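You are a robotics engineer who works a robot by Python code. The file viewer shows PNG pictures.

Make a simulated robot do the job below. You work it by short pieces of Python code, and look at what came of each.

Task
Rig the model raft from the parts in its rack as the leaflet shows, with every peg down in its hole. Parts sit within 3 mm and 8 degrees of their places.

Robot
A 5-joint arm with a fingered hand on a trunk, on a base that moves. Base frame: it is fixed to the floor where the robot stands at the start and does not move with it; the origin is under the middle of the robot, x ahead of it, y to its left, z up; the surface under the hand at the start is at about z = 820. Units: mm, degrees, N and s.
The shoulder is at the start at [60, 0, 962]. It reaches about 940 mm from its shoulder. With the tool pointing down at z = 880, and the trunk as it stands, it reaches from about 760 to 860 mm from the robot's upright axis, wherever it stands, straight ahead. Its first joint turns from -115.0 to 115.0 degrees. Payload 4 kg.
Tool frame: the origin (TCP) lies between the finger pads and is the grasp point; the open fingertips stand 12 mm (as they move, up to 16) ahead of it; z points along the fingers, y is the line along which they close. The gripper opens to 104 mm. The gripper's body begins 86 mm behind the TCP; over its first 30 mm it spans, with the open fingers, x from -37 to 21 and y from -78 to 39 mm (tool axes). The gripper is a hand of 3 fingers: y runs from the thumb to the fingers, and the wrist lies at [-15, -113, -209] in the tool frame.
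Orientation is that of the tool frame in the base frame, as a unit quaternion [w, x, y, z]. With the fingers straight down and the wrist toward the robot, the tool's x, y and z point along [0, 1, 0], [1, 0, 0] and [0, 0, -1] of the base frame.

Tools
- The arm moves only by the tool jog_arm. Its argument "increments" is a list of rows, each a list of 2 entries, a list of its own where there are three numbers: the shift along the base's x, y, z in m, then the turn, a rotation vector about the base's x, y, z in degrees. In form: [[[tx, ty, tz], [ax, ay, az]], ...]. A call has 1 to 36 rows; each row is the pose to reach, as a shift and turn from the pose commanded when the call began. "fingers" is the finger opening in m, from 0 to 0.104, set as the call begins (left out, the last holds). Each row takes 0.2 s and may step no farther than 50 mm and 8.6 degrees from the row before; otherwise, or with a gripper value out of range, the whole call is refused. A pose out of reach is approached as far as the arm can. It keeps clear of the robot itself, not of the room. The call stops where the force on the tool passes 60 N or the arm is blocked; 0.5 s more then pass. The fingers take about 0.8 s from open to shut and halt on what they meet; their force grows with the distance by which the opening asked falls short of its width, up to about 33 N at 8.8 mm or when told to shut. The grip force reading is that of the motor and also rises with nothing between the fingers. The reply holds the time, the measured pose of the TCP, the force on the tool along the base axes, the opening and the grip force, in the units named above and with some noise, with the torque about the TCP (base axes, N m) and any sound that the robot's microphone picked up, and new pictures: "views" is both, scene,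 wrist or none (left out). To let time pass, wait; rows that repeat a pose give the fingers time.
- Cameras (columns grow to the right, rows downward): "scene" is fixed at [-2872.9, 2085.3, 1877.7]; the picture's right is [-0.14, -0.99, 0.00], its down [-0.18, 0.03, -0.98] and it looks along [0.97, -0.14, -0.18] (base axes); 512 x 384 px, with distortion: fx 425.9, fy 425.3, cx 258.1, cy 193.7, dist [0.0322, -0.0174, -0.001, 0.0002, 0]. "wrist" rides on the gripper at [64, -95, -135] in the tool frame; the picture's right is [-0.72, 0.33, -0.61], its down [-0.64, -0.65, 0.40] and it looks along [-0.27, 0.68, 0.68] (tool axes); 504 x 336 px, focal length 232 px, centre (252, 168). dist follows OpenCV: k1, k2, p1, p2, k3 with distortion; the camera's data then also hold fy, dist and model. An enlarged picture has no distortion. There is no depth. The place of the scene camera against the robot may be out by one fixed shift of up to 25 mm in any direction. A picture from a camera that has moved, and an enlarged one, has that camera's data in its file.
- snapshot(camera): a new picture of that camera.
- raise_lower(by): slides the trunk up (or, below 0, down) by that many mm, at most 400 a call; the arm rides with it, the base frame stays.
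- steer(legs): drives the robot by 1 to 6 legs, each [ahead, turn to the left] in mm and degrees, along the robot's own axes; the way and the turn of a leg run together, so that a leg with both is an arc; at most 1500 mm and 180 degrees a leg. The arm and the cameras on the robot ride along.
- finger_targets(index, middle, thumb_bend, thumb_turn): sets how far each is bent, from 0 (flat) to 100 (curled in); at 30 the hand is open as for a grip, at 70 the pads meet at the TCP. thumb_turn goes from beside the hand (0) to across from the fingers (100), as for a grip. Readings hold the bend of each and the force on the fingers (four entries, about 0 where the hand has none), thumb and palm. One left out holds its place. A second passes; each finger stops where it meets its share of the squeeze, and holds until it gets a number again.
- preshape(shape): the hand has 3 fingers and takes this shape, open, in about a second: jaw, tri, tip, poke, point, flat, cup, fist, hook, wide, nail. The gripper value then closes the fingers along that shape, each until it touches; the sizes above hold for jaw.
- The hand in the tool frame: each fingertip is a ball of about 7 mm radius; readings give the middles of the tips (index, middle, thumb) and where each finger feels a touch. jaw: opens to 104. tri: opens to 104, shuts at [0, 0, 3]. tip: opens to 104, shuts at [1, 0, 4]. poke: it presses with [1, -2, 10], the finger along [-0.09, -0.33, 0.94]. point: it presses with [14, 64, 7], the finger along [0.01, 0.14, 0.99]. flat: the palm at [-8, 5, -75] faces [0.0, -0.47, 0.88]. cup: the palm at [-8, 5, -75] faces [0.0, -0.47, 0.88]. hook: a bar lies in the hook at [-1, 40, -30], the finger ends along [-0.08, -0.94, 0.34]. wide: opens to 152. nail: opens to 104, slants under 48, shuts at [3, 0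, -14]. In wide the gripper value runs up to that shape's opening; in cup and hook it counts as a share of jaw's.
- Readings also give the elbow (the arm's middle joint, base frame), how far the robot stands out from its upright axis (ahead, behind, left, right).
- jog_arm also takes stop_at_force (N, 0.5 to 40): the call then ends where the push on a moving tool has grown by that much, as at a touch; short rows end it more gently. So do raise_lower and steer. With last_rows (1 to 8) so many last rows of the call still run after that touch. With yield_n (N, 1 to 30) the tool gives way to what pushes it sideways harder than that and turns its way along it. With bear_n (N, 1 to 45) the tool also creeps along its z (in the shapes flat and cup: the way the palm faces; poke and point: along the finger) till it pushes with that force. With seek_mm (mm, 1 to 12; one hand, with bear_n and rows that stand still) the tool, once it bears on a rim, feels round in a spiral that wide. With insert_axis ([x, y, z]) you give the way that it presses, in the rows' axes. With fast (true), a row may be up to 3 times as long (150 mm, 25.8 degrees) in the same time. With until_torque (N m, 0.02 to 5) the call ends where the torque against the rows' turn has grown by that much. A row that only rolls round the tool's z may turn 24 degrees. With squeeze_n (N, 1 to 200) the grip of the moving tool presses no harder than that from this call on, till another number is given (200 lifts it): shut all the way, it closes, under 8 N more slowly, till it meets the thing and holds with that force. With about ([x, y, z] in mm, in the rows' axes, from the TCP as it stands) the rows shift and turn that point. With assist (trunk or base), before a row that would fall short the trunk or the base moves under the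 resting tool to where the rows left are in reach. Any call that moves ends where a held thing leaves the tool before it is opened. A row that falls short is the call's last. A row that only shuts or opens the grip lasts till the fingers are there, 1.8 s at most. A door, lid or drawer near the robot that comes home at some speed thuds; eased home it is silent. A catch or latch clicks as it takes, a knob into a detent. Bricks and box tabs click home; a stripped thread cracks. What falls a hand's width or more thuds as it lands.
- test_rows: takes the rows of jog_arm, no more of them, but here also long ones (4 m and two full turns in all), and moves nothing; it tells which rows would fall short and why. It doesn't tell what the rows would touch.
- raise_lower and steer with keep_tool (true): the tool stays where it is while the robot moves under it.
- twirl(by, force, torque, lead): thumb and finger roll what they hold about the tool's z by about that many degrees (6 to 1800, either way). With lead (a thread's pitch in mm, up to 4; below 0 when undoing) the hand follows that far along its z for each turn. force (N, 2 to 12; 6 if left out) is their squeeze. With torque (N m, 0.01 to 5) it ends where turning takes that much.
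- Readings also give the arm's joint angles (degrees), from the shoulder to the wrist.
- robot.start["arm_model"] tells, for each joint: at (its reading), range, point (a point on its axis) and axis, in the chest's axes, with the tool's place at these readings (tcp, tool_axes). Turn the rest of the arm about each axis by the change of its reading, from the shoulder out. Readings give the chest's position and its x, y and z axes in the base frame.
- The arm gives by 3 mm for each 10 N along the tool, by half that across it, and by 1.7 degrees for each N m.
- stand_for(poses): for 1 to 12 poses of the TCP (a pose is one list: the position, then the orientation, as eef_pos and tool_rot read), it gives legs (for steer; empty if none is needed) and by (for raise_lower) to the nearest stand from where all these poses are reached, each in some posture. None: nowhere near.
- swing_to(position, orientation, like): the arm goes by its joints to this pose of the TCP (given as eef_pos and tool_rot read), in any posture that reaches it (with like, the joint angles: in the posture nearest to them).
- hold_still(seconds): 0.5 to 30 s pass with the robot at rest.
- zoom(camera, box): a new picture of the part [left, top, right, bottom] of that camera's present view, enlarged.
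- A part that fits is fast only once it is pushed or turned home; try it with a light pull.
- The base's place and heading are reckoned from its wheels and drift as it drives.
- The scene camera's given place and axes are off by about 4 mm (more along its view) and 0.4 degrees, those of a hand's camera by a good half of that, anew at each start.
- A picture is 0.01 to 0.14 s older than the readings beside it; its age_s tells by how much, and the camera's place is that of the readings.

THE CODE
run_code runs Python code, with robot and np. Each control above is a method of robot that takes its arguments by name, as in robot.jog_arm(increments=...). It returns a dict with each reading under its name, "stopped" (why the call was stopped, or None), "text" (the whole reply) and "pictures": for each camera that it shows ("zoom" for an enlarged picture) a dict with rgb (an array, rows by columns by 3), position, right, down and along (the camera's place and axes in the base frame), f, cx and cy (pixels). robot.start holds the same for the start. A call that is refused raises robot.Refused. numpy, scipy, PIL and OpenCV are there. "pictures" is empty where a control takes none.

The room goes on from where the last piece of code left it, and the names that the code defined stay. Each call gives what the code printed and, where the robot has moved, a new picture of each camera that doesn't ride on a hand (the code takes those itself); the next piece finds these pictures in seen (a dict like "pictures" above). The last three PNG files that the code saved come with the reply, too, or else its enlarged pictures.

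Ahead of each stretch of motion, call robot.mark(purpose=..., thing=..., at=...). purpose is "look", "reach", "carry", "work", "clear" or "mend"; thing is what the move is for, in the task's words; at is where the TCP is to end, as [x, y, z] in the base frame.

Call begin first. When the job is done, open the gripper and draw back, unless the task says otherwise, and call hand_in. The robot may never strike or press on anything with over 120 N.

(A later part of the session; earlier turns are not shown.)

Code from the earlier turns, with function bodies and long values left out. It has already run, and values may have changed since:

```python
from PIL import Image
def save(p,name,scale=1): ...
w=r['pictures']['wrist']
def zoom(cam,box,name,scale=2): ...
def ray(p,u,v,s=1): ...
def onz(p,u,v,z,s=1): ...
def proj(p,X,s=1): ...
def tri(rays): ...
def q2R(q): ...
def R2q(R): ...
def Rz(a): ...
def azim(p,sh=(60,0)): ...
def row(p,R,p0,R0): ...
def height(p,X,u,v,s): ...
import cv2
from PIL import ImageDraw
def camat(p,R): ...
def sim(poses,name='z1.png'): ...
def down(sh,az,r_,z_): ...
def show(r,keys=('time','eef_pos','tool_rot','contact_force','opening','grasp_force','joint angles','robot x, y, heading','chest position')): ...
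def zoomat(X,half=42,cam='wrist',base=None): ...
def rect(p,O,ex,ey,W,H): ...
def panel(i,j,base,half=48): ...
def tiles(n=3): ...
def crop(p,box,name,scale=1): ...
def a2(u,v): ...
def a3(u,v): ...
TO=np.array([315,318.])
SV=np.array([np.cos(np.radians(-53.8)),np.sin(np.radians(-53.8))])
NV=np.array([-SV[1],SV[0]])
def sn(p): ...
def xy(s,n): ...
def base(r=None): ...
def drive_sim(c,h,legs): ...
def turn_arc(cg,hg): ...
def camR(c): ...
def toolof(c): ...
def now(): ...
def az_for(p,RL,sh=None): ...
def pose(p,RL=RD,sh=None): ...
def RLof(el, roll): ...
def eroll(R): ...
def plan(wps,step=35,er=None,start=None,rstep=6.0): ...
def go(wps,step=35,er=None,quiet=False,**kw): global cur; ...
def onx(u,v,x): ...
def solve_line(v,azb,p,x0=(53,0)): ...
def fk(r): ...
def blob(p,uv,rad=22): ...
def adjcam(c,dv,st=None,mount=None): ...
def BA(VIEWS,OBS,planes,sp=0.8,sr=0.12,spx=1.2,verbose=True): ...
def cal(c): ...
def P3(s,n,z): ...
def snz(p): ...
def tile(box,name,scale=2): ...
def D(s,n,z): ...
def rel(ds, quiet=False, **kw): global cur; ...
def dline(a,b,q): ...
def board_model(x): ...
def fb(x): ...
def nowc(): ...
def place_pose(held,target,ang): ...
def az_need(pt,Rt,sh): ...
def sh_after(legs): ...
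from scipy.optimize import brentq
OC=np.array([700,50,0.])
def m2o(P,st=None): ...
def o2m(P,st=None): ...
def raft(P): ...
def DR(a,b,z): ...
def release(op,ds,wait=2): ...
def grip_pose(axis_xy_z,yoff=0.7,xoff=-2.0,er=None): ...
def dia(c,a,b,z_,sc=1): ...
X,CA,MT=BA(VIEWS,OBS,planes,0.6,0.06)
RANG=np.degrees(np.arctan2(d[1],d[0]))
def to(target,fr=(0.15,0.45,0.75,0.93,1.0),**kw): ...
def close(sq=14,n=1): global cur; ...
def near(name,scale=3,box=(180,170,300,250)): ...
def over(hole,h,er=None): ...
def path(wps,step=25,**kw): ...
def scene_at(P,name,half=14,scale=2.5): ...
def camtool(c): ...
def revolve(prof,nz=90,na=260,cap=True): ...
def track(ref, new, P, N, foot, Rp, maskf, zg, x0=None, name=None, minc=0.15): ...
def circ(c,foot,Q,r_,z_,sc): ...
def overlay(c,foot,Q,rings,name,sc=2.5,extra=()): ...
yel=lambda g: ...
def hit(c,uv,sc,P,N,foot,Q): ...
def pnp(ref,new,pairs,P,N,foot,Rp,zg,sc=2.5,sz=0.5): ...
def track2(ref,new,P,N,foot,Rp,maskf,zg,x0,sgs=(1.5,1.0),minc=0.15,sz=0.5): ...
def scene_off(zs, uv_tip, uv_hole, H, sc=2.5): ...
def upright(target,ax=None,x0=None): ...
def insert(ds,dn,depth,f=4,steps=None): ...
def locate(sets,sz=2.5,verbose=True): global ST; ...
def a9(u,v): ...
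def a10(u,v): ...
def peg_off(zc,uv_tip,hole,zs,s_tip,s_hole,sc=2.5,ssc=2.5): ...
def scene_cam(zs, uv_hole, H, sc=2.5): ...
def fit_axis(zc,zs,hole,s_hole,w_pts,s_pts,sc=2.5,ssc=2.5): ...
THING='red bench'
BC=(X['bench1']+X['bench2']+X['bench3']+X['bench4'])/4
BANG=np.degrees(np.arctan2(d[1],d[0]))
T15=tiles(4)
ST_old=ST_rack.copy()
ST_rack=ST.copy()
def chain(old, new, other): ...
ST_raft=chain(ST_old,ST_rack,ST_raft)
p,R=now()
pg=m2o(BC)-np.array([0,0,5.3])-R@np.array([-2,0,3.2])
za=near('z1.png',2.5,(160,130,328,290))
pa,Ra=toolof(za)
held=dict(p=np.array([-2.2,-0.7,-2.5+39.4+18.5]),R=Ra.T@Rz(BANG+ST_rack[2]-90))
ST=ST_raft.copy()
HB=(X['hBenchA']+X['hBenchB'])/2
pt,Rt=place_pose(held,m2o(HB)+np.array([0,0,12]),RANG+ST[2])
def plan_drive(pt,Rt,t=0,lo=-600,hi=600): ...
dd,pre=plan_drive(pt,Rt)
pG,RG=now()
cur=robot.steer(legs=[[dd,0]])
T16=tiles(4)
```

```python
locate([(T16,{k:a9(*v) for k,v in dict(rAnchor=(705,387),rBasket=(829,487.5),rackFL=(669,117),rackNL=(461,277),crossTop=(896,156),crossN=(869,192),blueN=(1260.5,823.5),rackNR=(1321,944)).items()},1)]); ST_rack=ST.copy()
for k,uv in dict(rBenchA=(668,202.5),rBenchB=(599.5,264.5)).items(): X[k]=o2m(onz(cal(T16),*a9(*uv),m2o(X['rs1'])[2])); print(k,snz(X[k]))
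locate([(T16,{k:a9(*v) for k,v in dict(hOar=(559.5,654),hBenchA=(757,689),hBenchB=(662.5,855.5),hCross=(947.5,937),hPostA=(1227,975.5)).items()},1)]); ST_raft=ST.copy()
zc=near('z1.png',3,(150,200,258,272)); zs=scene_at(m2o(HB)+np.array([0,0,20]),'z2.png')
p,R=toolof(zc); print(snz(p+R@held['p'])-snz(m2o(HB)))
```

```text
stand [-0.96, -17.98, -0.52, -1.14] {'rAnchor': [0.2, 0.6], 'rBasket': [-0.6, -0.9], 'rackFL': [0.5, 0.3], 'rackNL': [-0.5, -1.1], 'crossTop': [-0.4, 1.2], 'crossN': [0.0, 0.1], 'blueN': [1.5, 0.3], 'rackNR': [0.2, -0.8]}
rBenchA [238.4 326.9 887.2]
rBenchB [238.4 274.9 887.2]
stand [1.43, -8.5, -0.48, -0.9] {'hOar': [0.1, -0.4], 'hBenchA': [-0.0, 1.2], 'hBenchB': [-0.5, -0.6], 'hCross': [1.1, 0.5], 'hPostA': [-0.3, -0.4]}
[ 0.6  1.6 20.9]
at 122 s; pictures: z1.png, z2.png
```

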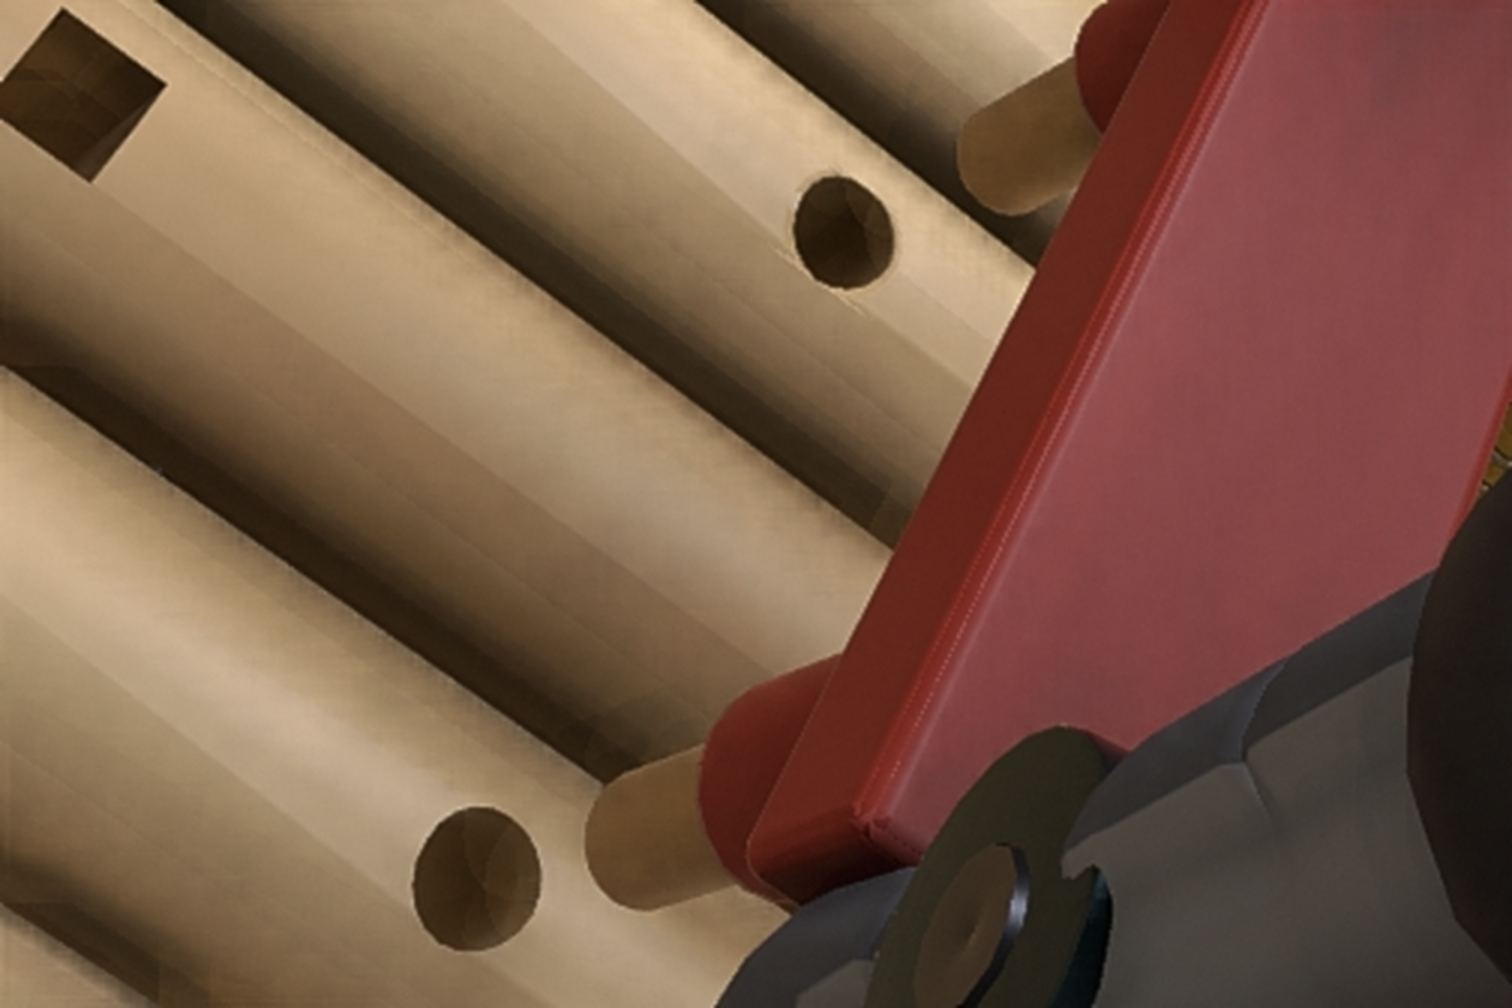

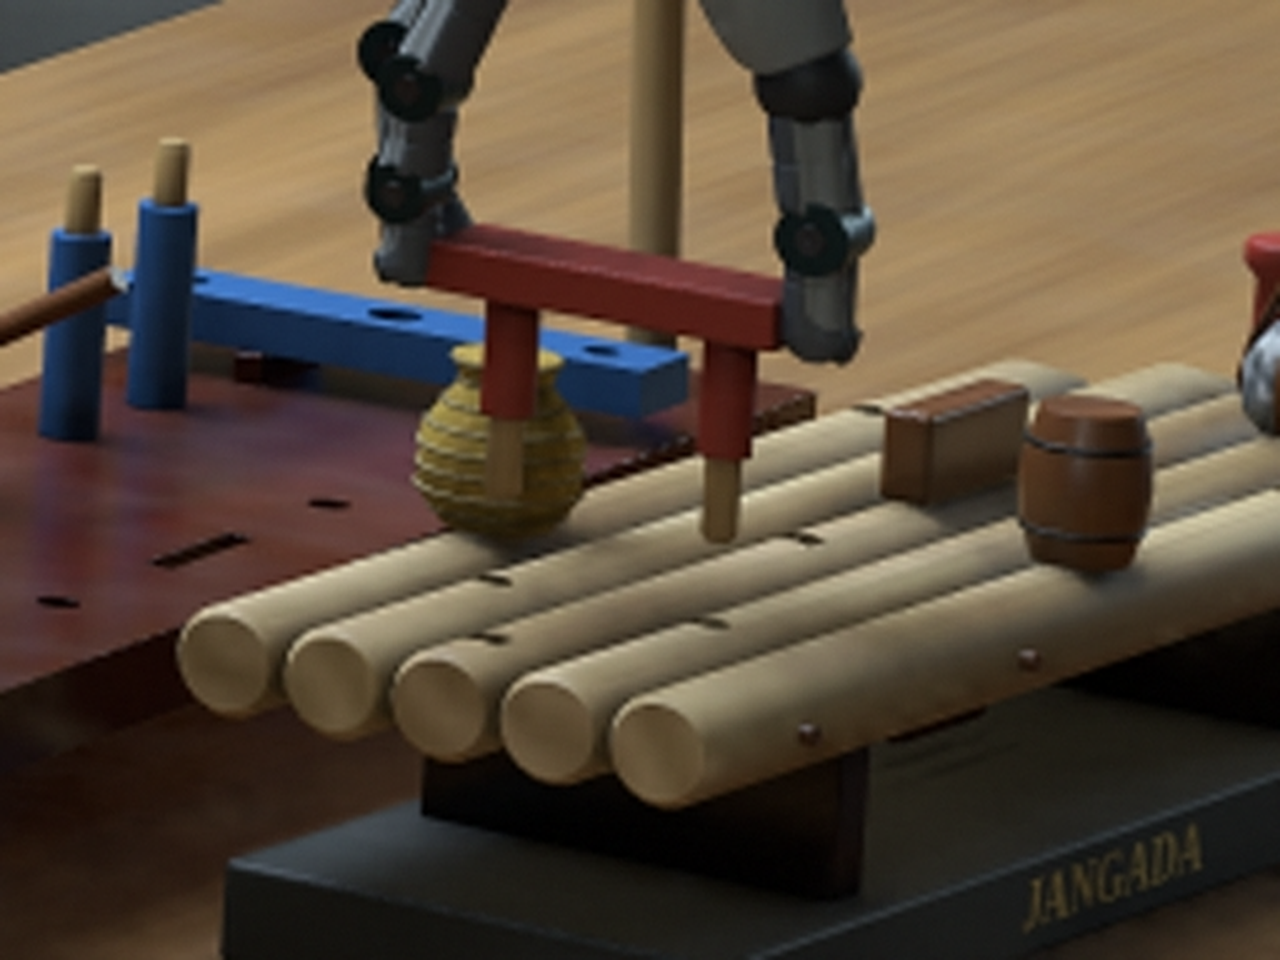

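```python
zd=m2o(HB)[2]
hA=onz(cal(zc),844,232,zd,3); hB=onz(cal(zc),477,878.5,zd,3)
peg_off(zc,(1006,161),hA,zs,(504,495),(493,579),3)
peg_off(zc,(644,841),hB,zs,(719,539),(710,624),3)
```

```text
tip-hole [ 2.   1.2 18.9] predicts scene -0.26
tip-hole [ 1.6  0.6 19.9] predicts scene 0.13
tip-hole [ 1.2 -0.  20.9] predicts scene 0.52
scene (1.08, 19.89, [0.42, -0.91])
tip-hole [ 2.   0.6 18.9] predicts scene 0.26
tip-hole [ 1.6  0.3 19.9] predicts scene 0.41
tip-hole [ 1.3 -0.1 20.9] predicts scene 0.57
scene (0.59, 19.89, [0.41, -0.91])
at 122 s; pictures: none, as the robot has not moved
```

```python
rel([D(-0.8,0.1,-3),D(-1.3,0.15,-9),D(-1.3,0.15,-14.5),D(-1.3,0.15,-17.3)])
zc=near('z1.png',3,(150,200,258,272)); zs=scene_at(m2o(HB)+np.array([0,0,20]),'z2.png')
```

```text
stopped: None | time=123.2 contact_force=[0.7, -0.1, -0.1] opening=85.1 grasp_force=11.8 finger forces=[5.4, 3.7, 0.0, 0.1, 9.1, 0.1]
   tool snz [364.2 124.  968.7] moved [ -0.8   0.1 -16.6] az/el/roll [32.26, 52.34, -0.12]
at 123 s; pictures: scene, z1.png, z2.png
```

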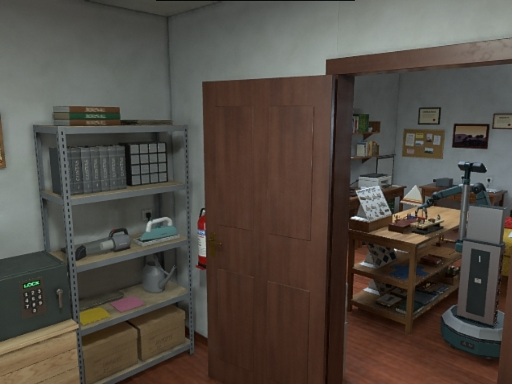

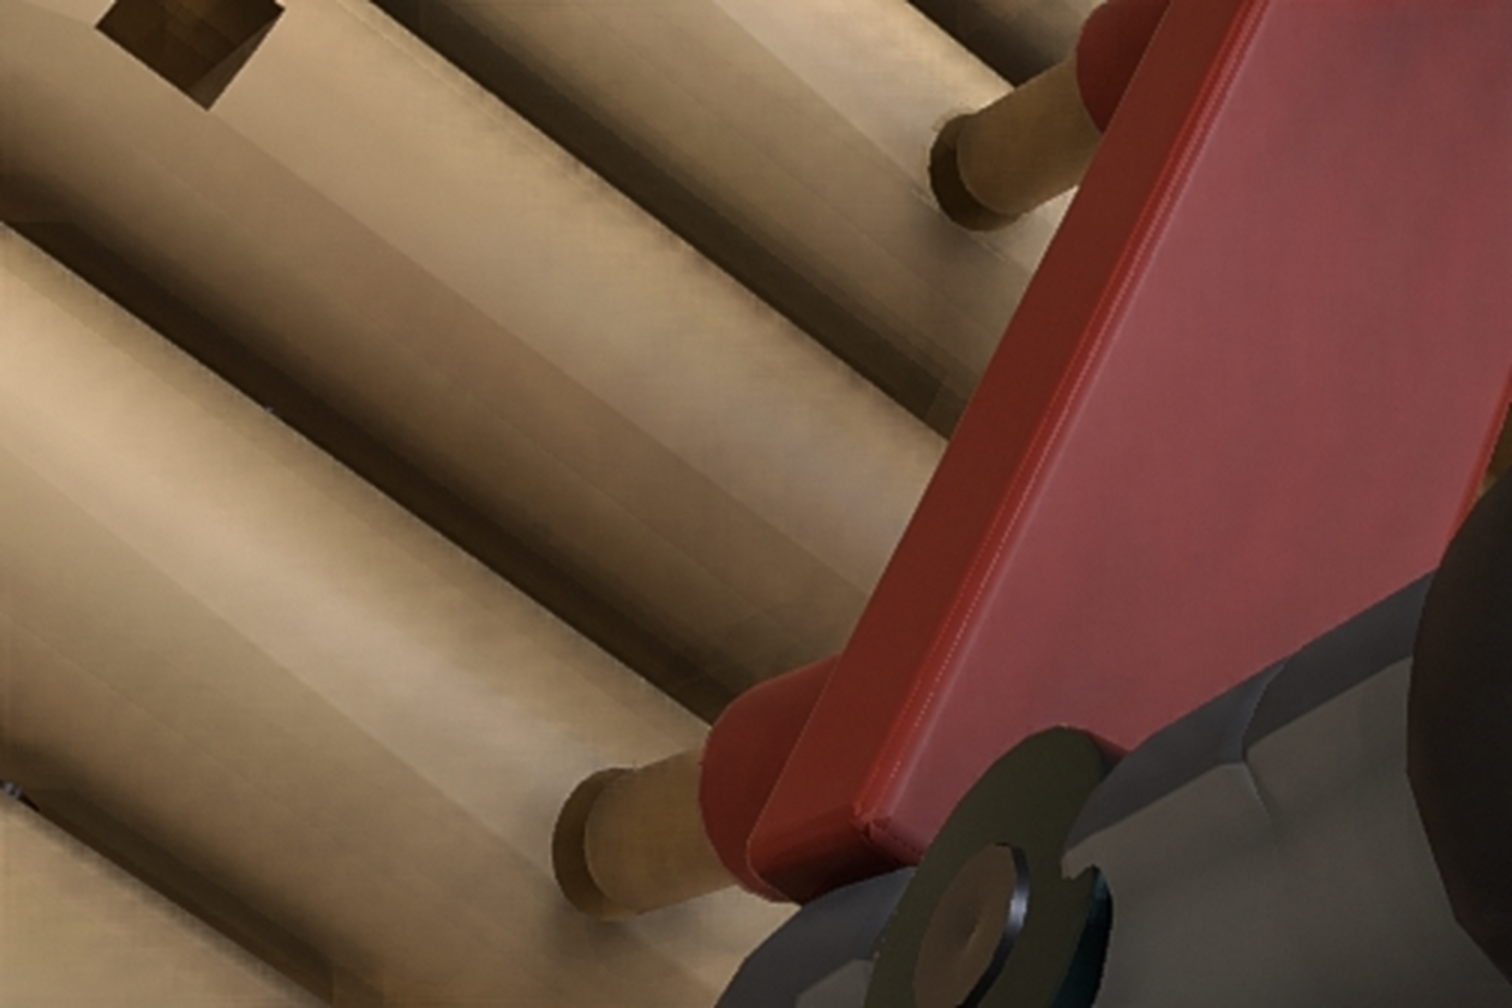

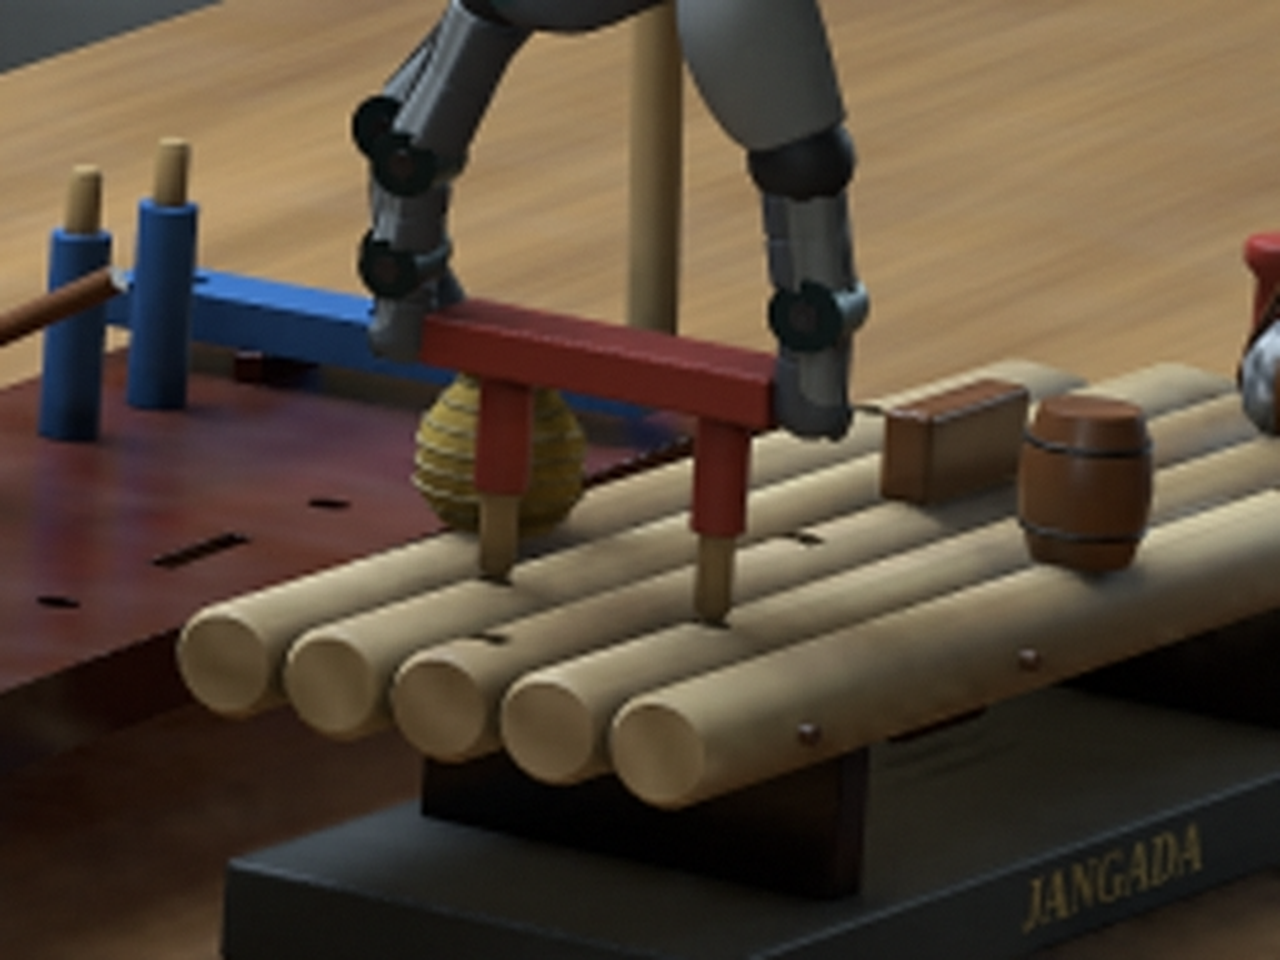

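```python
insert(-0.1,0.25,22.5,f=4,steps=[1,3,5,8,12,16,19,21,22.5])
zc=near('z1.png',2,(150,200,258,272)); zs=scene_at(m2o(HB)+np.array([0,0,20]),'z2.png')
```

```text
stopped: None | time=125.4 contact_force=[-0.4, -1.0, 3.0] opening=84.5 grasp_force=11.5 finger forces=[4.9, 3.3, 0.0, 0.1, 8.5, 0.0]
   tool snz [362.9 126.  946.6] moved [ -1.3   2.  -22.1] az/el/roll [32.34, 52.17, -0.22]
at 125 s; pictures: scene, z1.png, z2.png
```

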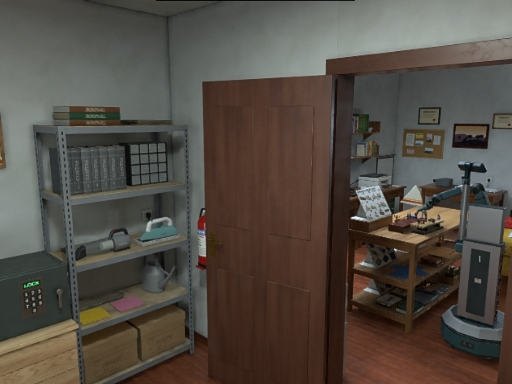

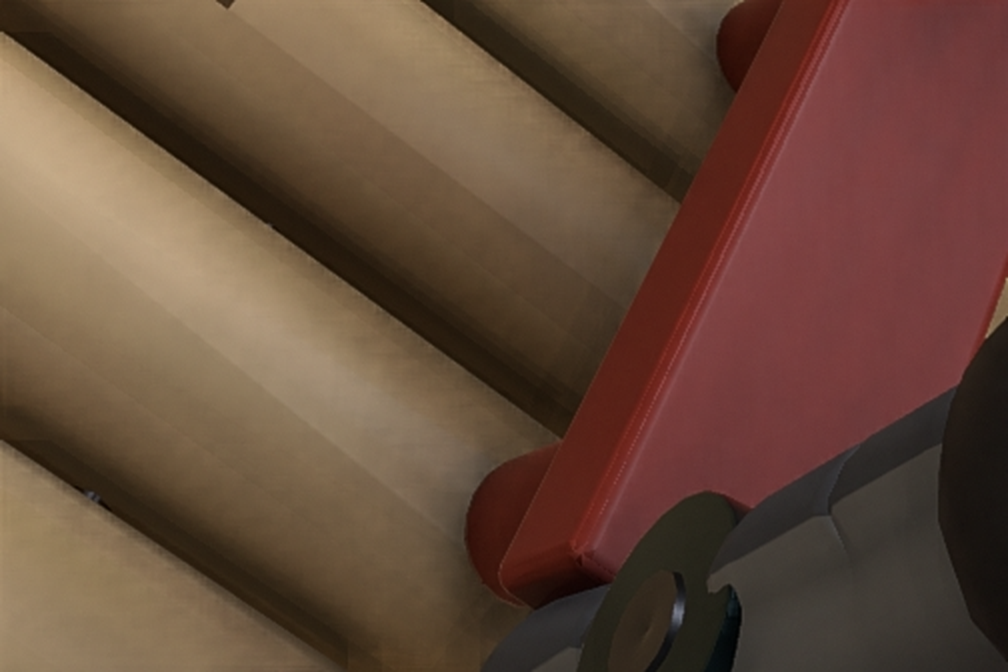

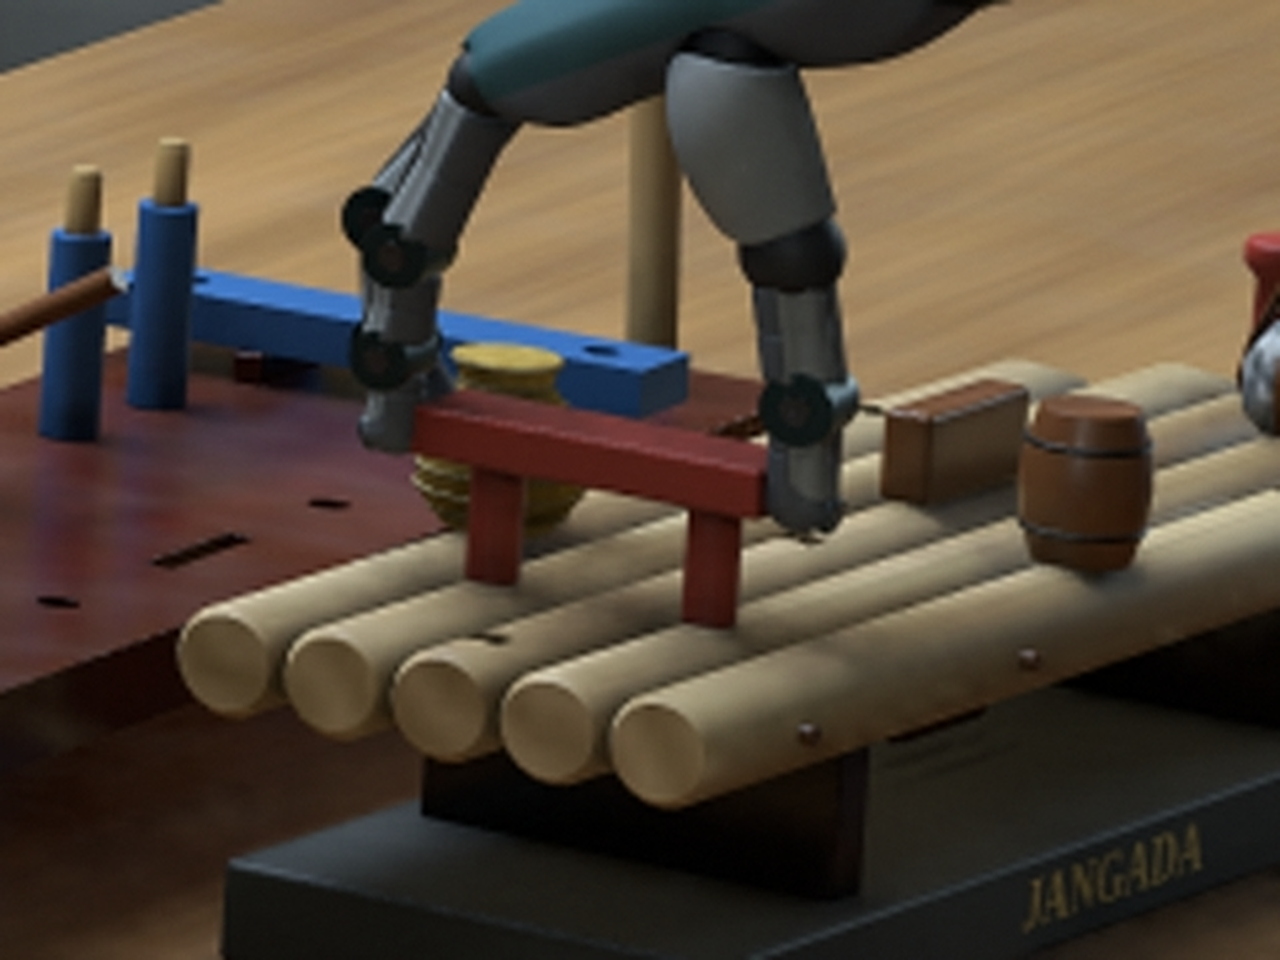

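```python
release(0.098,[D(0,0,6),D(0,0,22),D(-3,0,45),D(-8,0,62)])
def floor_map(views,name,s0=-1400,s1=600,n0=-1000,n1=1400,res=2.0):
    ss,nn=np.meshgrid(np.arange(s0,s1,res),np.arange(n1,n0,-res)); P=np.dstack([TO[0]+ss*SV[0]+nn*NV[0],TO[1]+ss*SV[1]+nn*NV[1],np.zeros_like(ss)]); outs=[]
    for c in views:
        m=proj(c,P).astype(np.float32); m[((P-c['position'])@c['along'])<50]=-1
        im=Image.fromarray(cv2.remap(c['rgb'],m[...,0],m[...,1],cv2.INTER_LINEAR)).point(lambda v:min(255,int(v*1.5))); d=ImageDraw.Draw(im)
        px=lambda s,n:((s-s0)/res,(n1-n)/res)
        d.rectangle([px(15,670),px(600,15)],outline='cyan')
        for s_ in range(s0,s1,200):
            for n_ in range(n0,n1,200): x,y=px(s_,n_); d.ellipse([x-2,y-2,x+2,y+2],fill='yellow'); d.text((x+3,y),f'{s_},{n_}',fill='white')
        outs.append(np.array(im))
    Image.fromarray(np.hstack(outs)).save(name)
zsc=zoom('scene',[325,215,512,384],'z2.png',2.5)
floor_map([w,zsc],'z1.png',res=2.6)
```

```text
stopped: None | time=127.7 contact_force=[-0.7, 0.3, 0.3] opening=97.0 grasp_force=0.0 finger forces=[0.1, 0.0, 0.0, 0.0, 0.0, 0.1]
   tool snz [ 355.6  125.5 1007.8] moved [-7.3 -0.5 61.1] az/el/roll [33.16, 52.26, -0.02]
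at 128 s; pictures: scene, z2.png, z1.png
```

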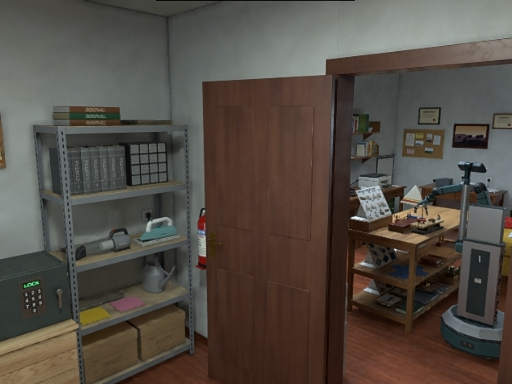

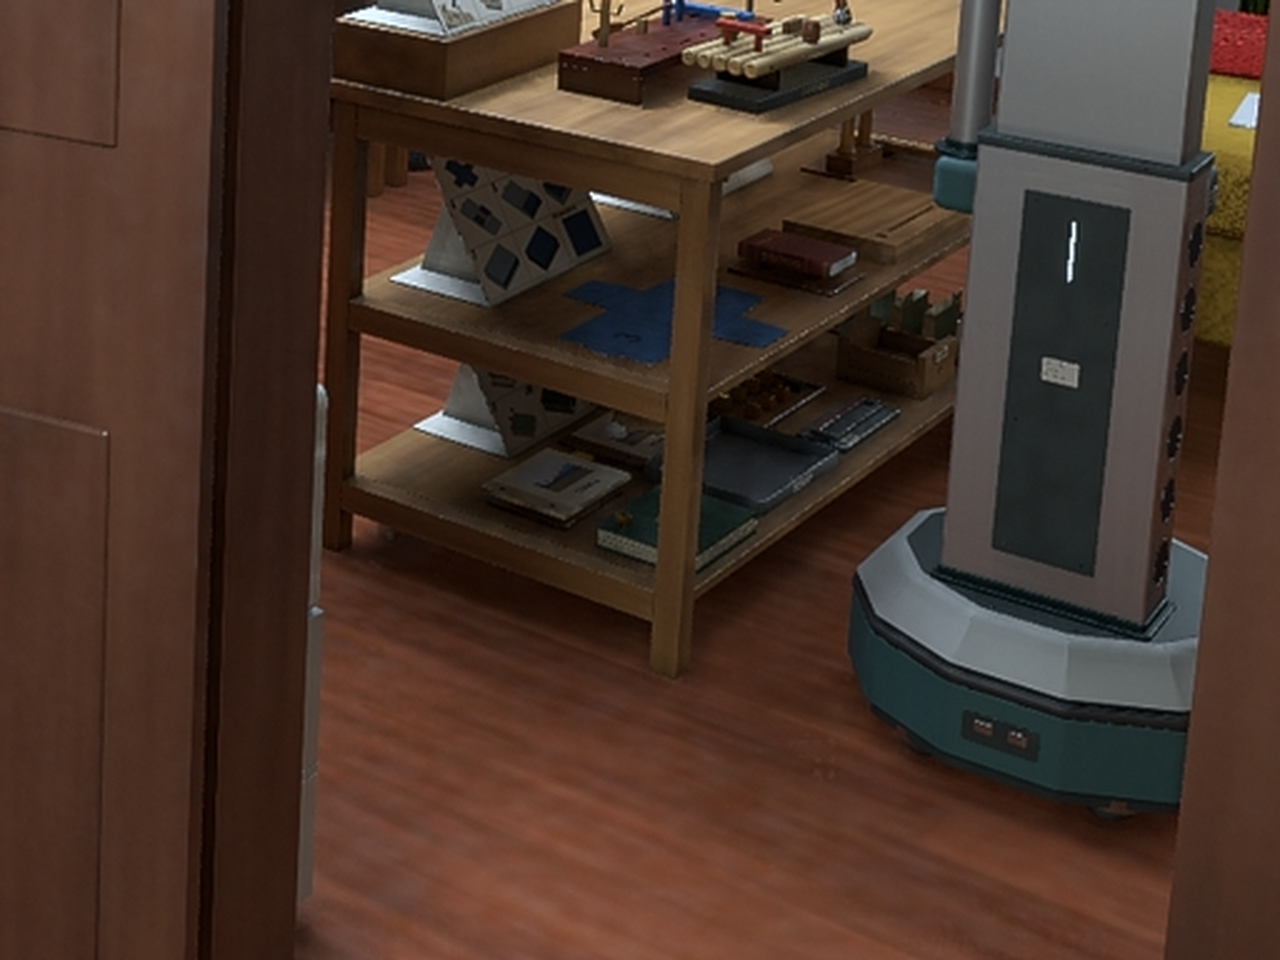

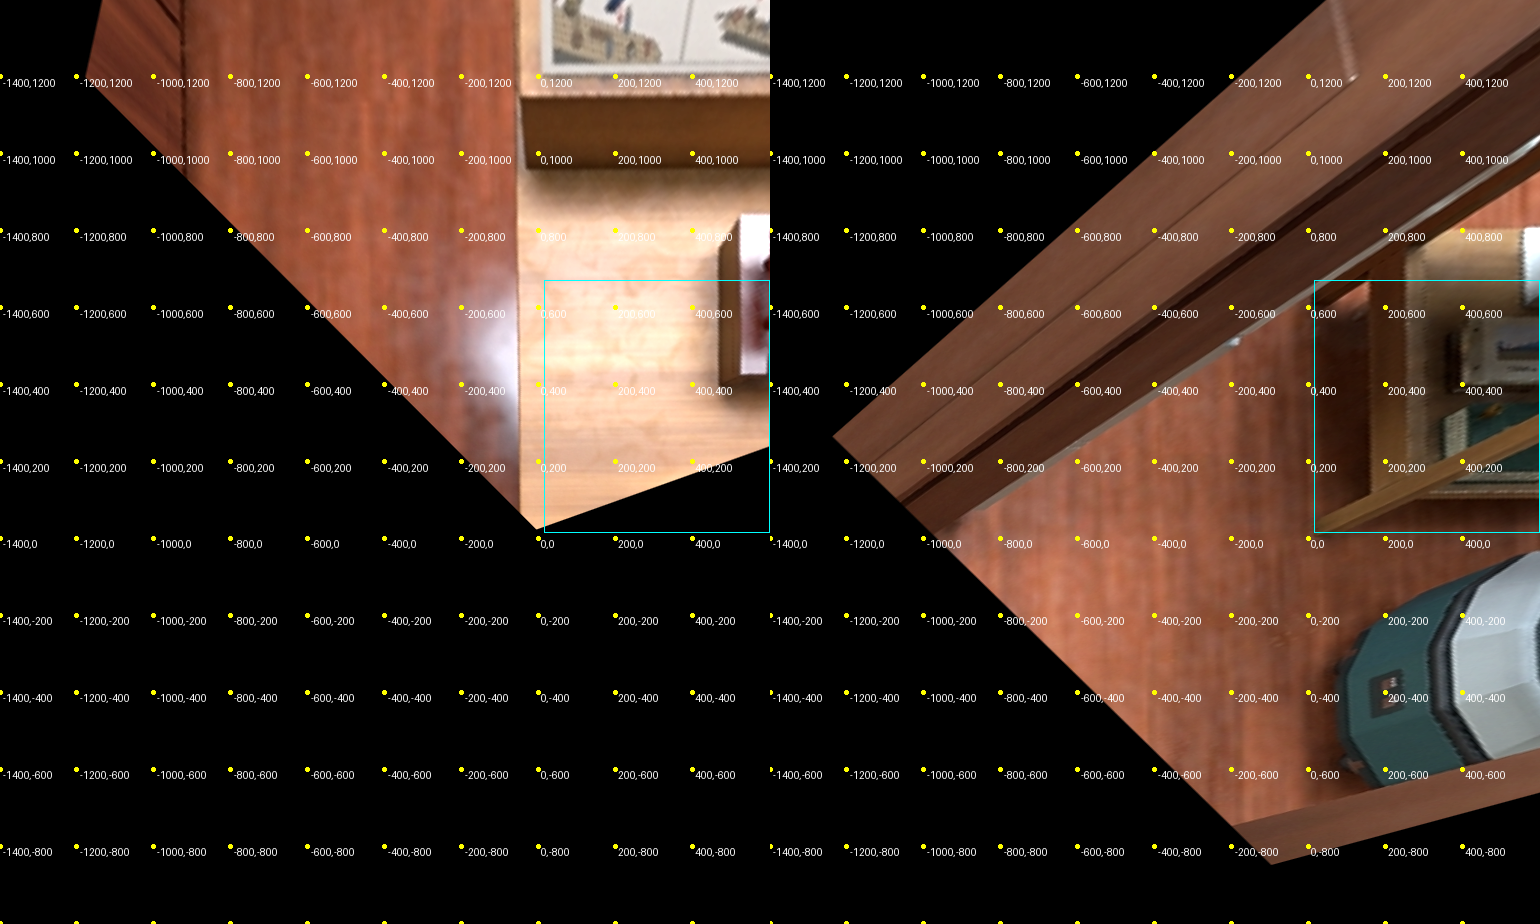

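```python
THING='cross'
robot.mark(purpose='reach',thing=THING,at=[float(x) for x in m2o(X['crossTop'],ST_rack)-np.array([0,0,45])])
cur=robot.raise_lower(by=130); show(cur)
c0,h0,_=base(); print(sn(c0),h0)
cur=robot.steer(legs=[[-float(sn(c0)[0]+225),0]]); show(cur); print(sn(base()[0]),snz(now()[0]))
T17=tiles(3); save(T17,'z2.png'); floor_map([T17],'z1.png',res=2.2)
```

```text
stopped: None | time=129.9 eef_pos=[625.1, 104.8, 1136.2] tool_rot=[0.003, 0.475, 0.88, 0.005] contact_force=[-0.7, -0.5, 0.2] opening=97.0 grasp_force=0.1 joint angles=[-85.0, 12.1, 0.0, 95.4, 0.0, 34.8, 0.1] robot x, y, heading=[117.3, -170.6, -51.6] chest position=[116.7, -174.1, 1091.7]
[ 280.  -450.7] -51.69184889022651
stopped: None | time=132.8 eef_pos=[309.3, 507.0, 1135.7] tool_rot=[0.003, 0.475, 0.88, 0.005] contact_force=[0.0, -0.1, -0.1] opening=97.0 grasp_force=0.1 joint angles=[-84.9, 12.1, 0.0, 95.3, 0.0, 34.8, 0.0] robot x, y, heading=[-198.8, 223.8, -51.8] chest position=[-199.4, 225.9, 1091.3]
[-229.5 -469.5] [-156.4  107.2 1137. ]
at 133 s; pictures: scene, z2.png, z1.png
```

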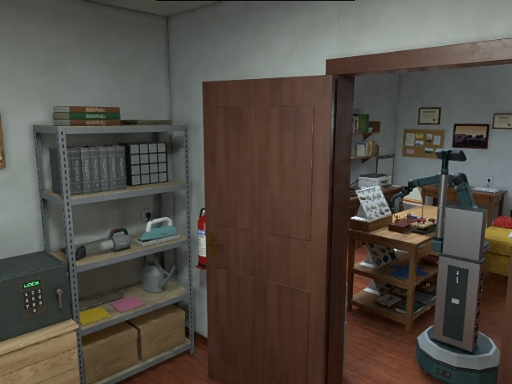

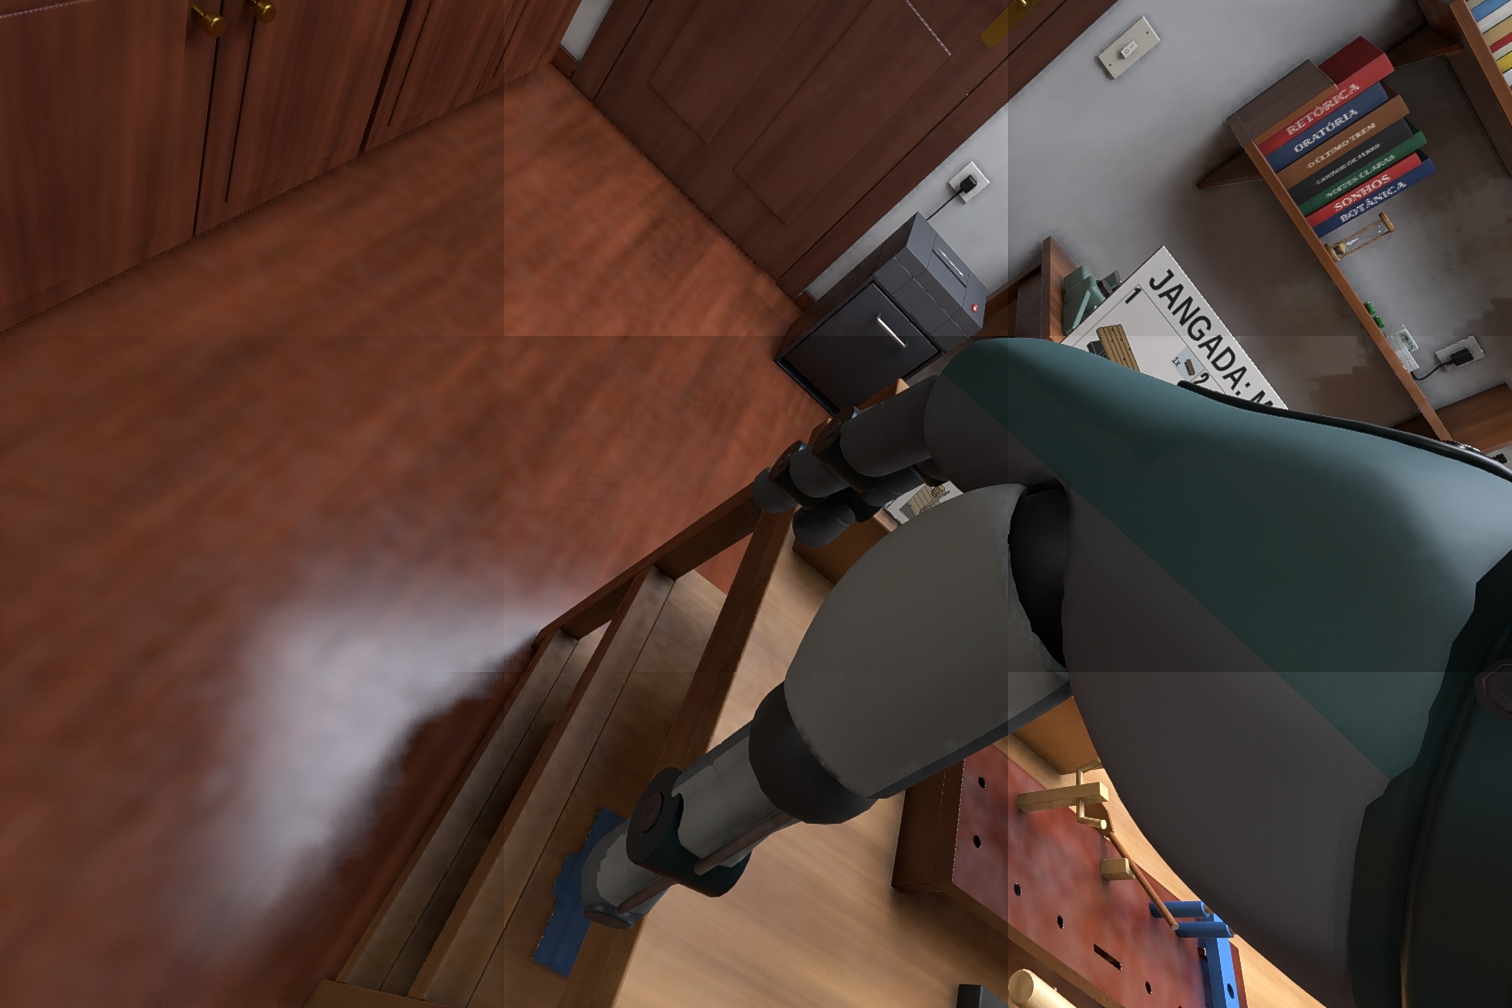

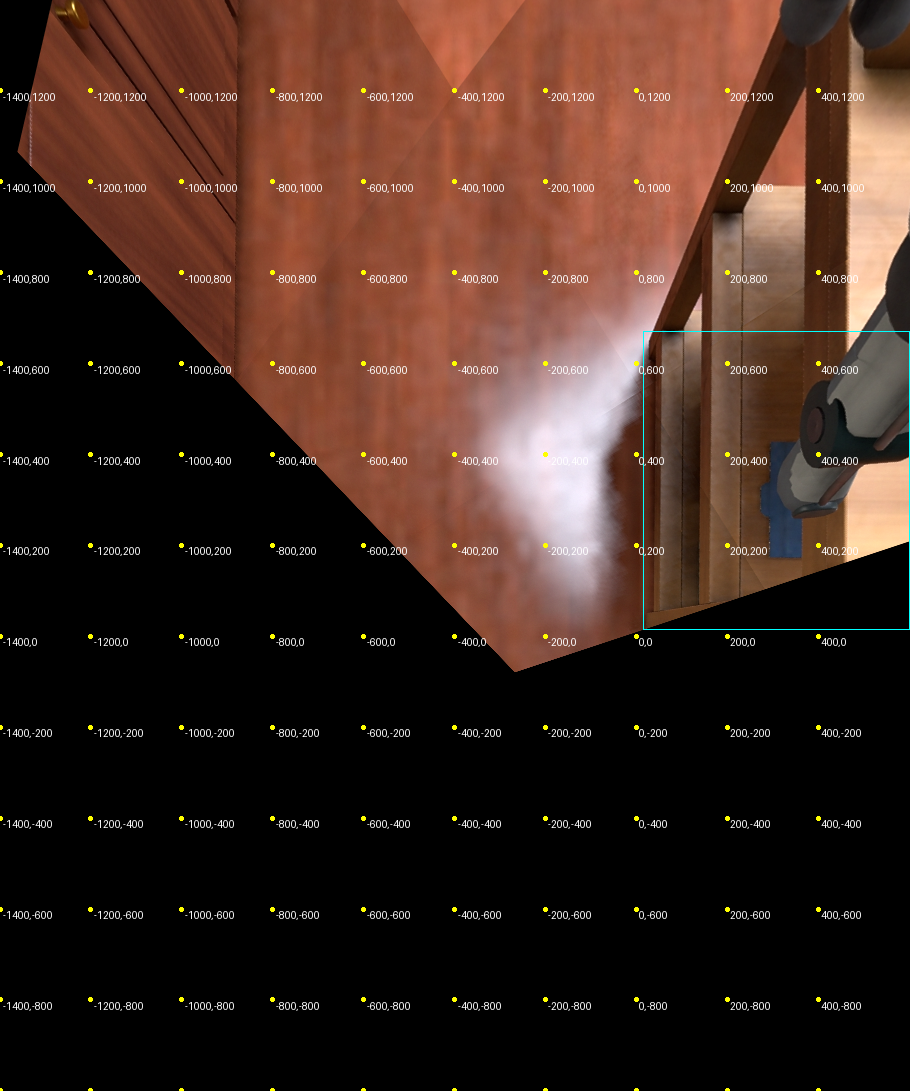

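```python
ST=ST_rack.copy(); ST_old=ST.copy()
locate([(T17,dict(rBenchA=(981.5,782),rBenchB=(977,841),rAnchor=(1017.5,889),rBasket=(1060,921.5),rBarrel=(1148,988),rackNL=(953,885)),1)]); ST_rack=ST.copy(); ST_raft=chain(ST_old,ST_rack,ST_raft)
def mapsn(P,st=None): return sn(o2m(np.r_[P[:2],0],ST_raft if st is None else st))
c0,h0,_=base(); print(mapsn(c0),h0-ST_raft[2]+53.8)
turn=-(90+h0-ST_raft[2]+53.8)
dd=brentq(lambda d:mapsn(sh_after([[d,turn]])[1])[0]+338,-600,0); print(dd,turn,mapsn(sh_after([[dd,turn]])[1]))
cur=robot.steer(legs=[[float(dd),float(turn)]]); show(cur); print(mapsn(base()[0]),mapsn(now()[0]))
T18=tiles(3); save(T18,'z2.png')
```

```text
stand [-2.21, -14.87, -0.77, -2.22] {'rBenchA': [0.0, 0.1], 'rBenchB': [-0.1, 0.5], 'rAnchor': [-0.0, 1.6], 'rBasket': [0.4, 0.1], 'rBarrel': [0.8, -0.6], 'rackNL': [-0.9, -3.4]}
[-225.9 -475.2] 2.9403552371670543
-172.9054489141232 -92.94035523716705 [-338.  -368.7]
stopped: None | time=137.1 eef_pos=[76.5, -141.4, 1135.1] tool_rot=[0.006, 0.965, 0.263, 0.002] contact_force=[-1.1, 0.3, -0.5] opening=97.0 grasp_force=0.0 joint angles=[-84.9, 12.2, 0.0, 95.3, 0.0, 34.7, 0.0] robot x, y, heading=[-176.0, 380.7, -144.8] chest position=[-179.3, 380.5, 1090.2]
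[-340.2 -369.1] [ 233.5 -466. ]
at 137 s; pictures: scene, z2.png
```

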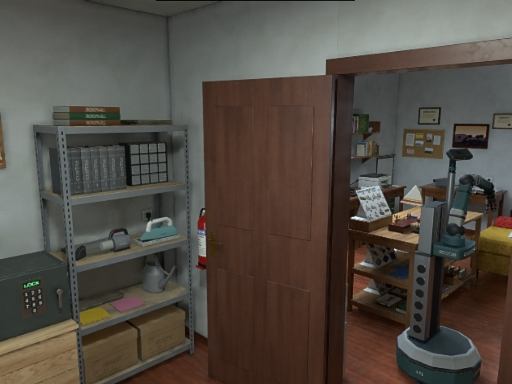

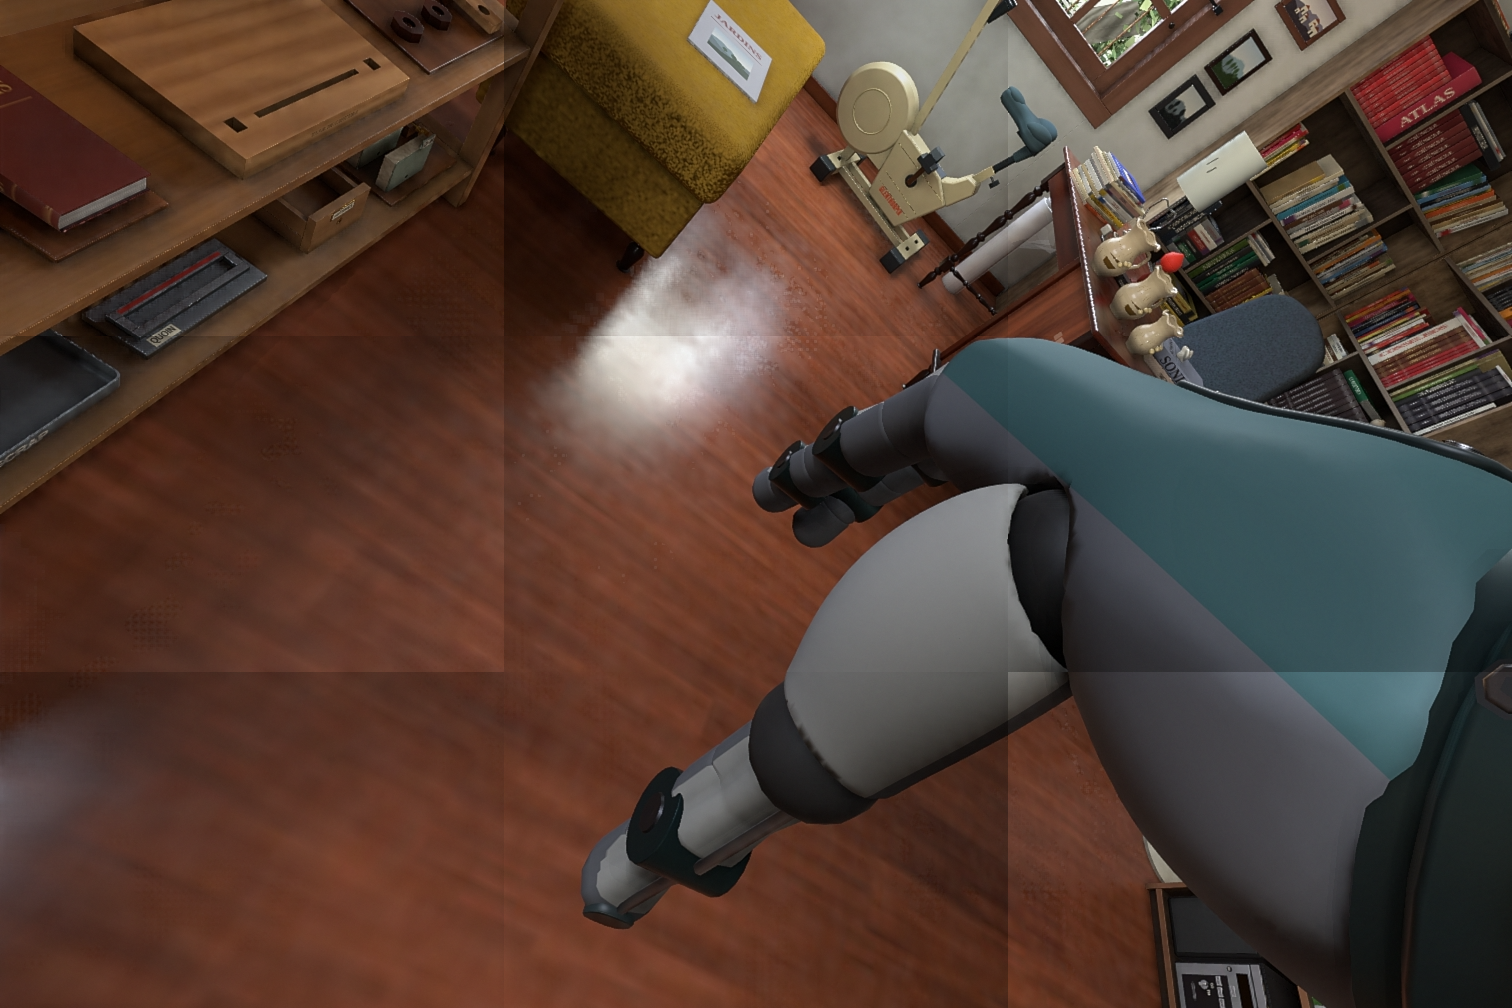

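```python
c18=cal(T18)
for a,b,zz_ in (((0,513),(440,195),150),((0,338),(480,72),480)):
    A,B=onz(c18,*a,zz_),onz(c18,*b,zz_); d=B-A; print(np.degrees(np.arctan2(d[1],d[0]))+53.8-ST_raft[2],mapsn(A),mapsn(B))
print('far leg',mapsn(onz(c18,459,208,0)),'sofa leg',mapsn(onz(c18,622,270,0)),'sofa corner',mapsn(onz(c18,655,258,120)),'desk',mapsn(onz(c18,925,385,0)),mapsn(onz(c18,1150,885,750)))
print(base()[1]+53.8-ST_raft[2])
floor_map([T18],'z1.png',s0=-400,s1=2400,n0=-2000,n1=400,res=2.6)
```

```text
0.001397338048818253 [463.5  -0.4] [1409.1   -0.4]
0.1318698463267084 [499.7   0.5] [1350.3    2.4]
far leg [1585.7    5.2] sofa leg [1820.5 -371.4] sofa corner [1797.9 -419.7] desk [ 2559.5 -1554.1] [  554.3 -1413.7]
-89.97736110597585
at 137 s; pictures: z1.png
```

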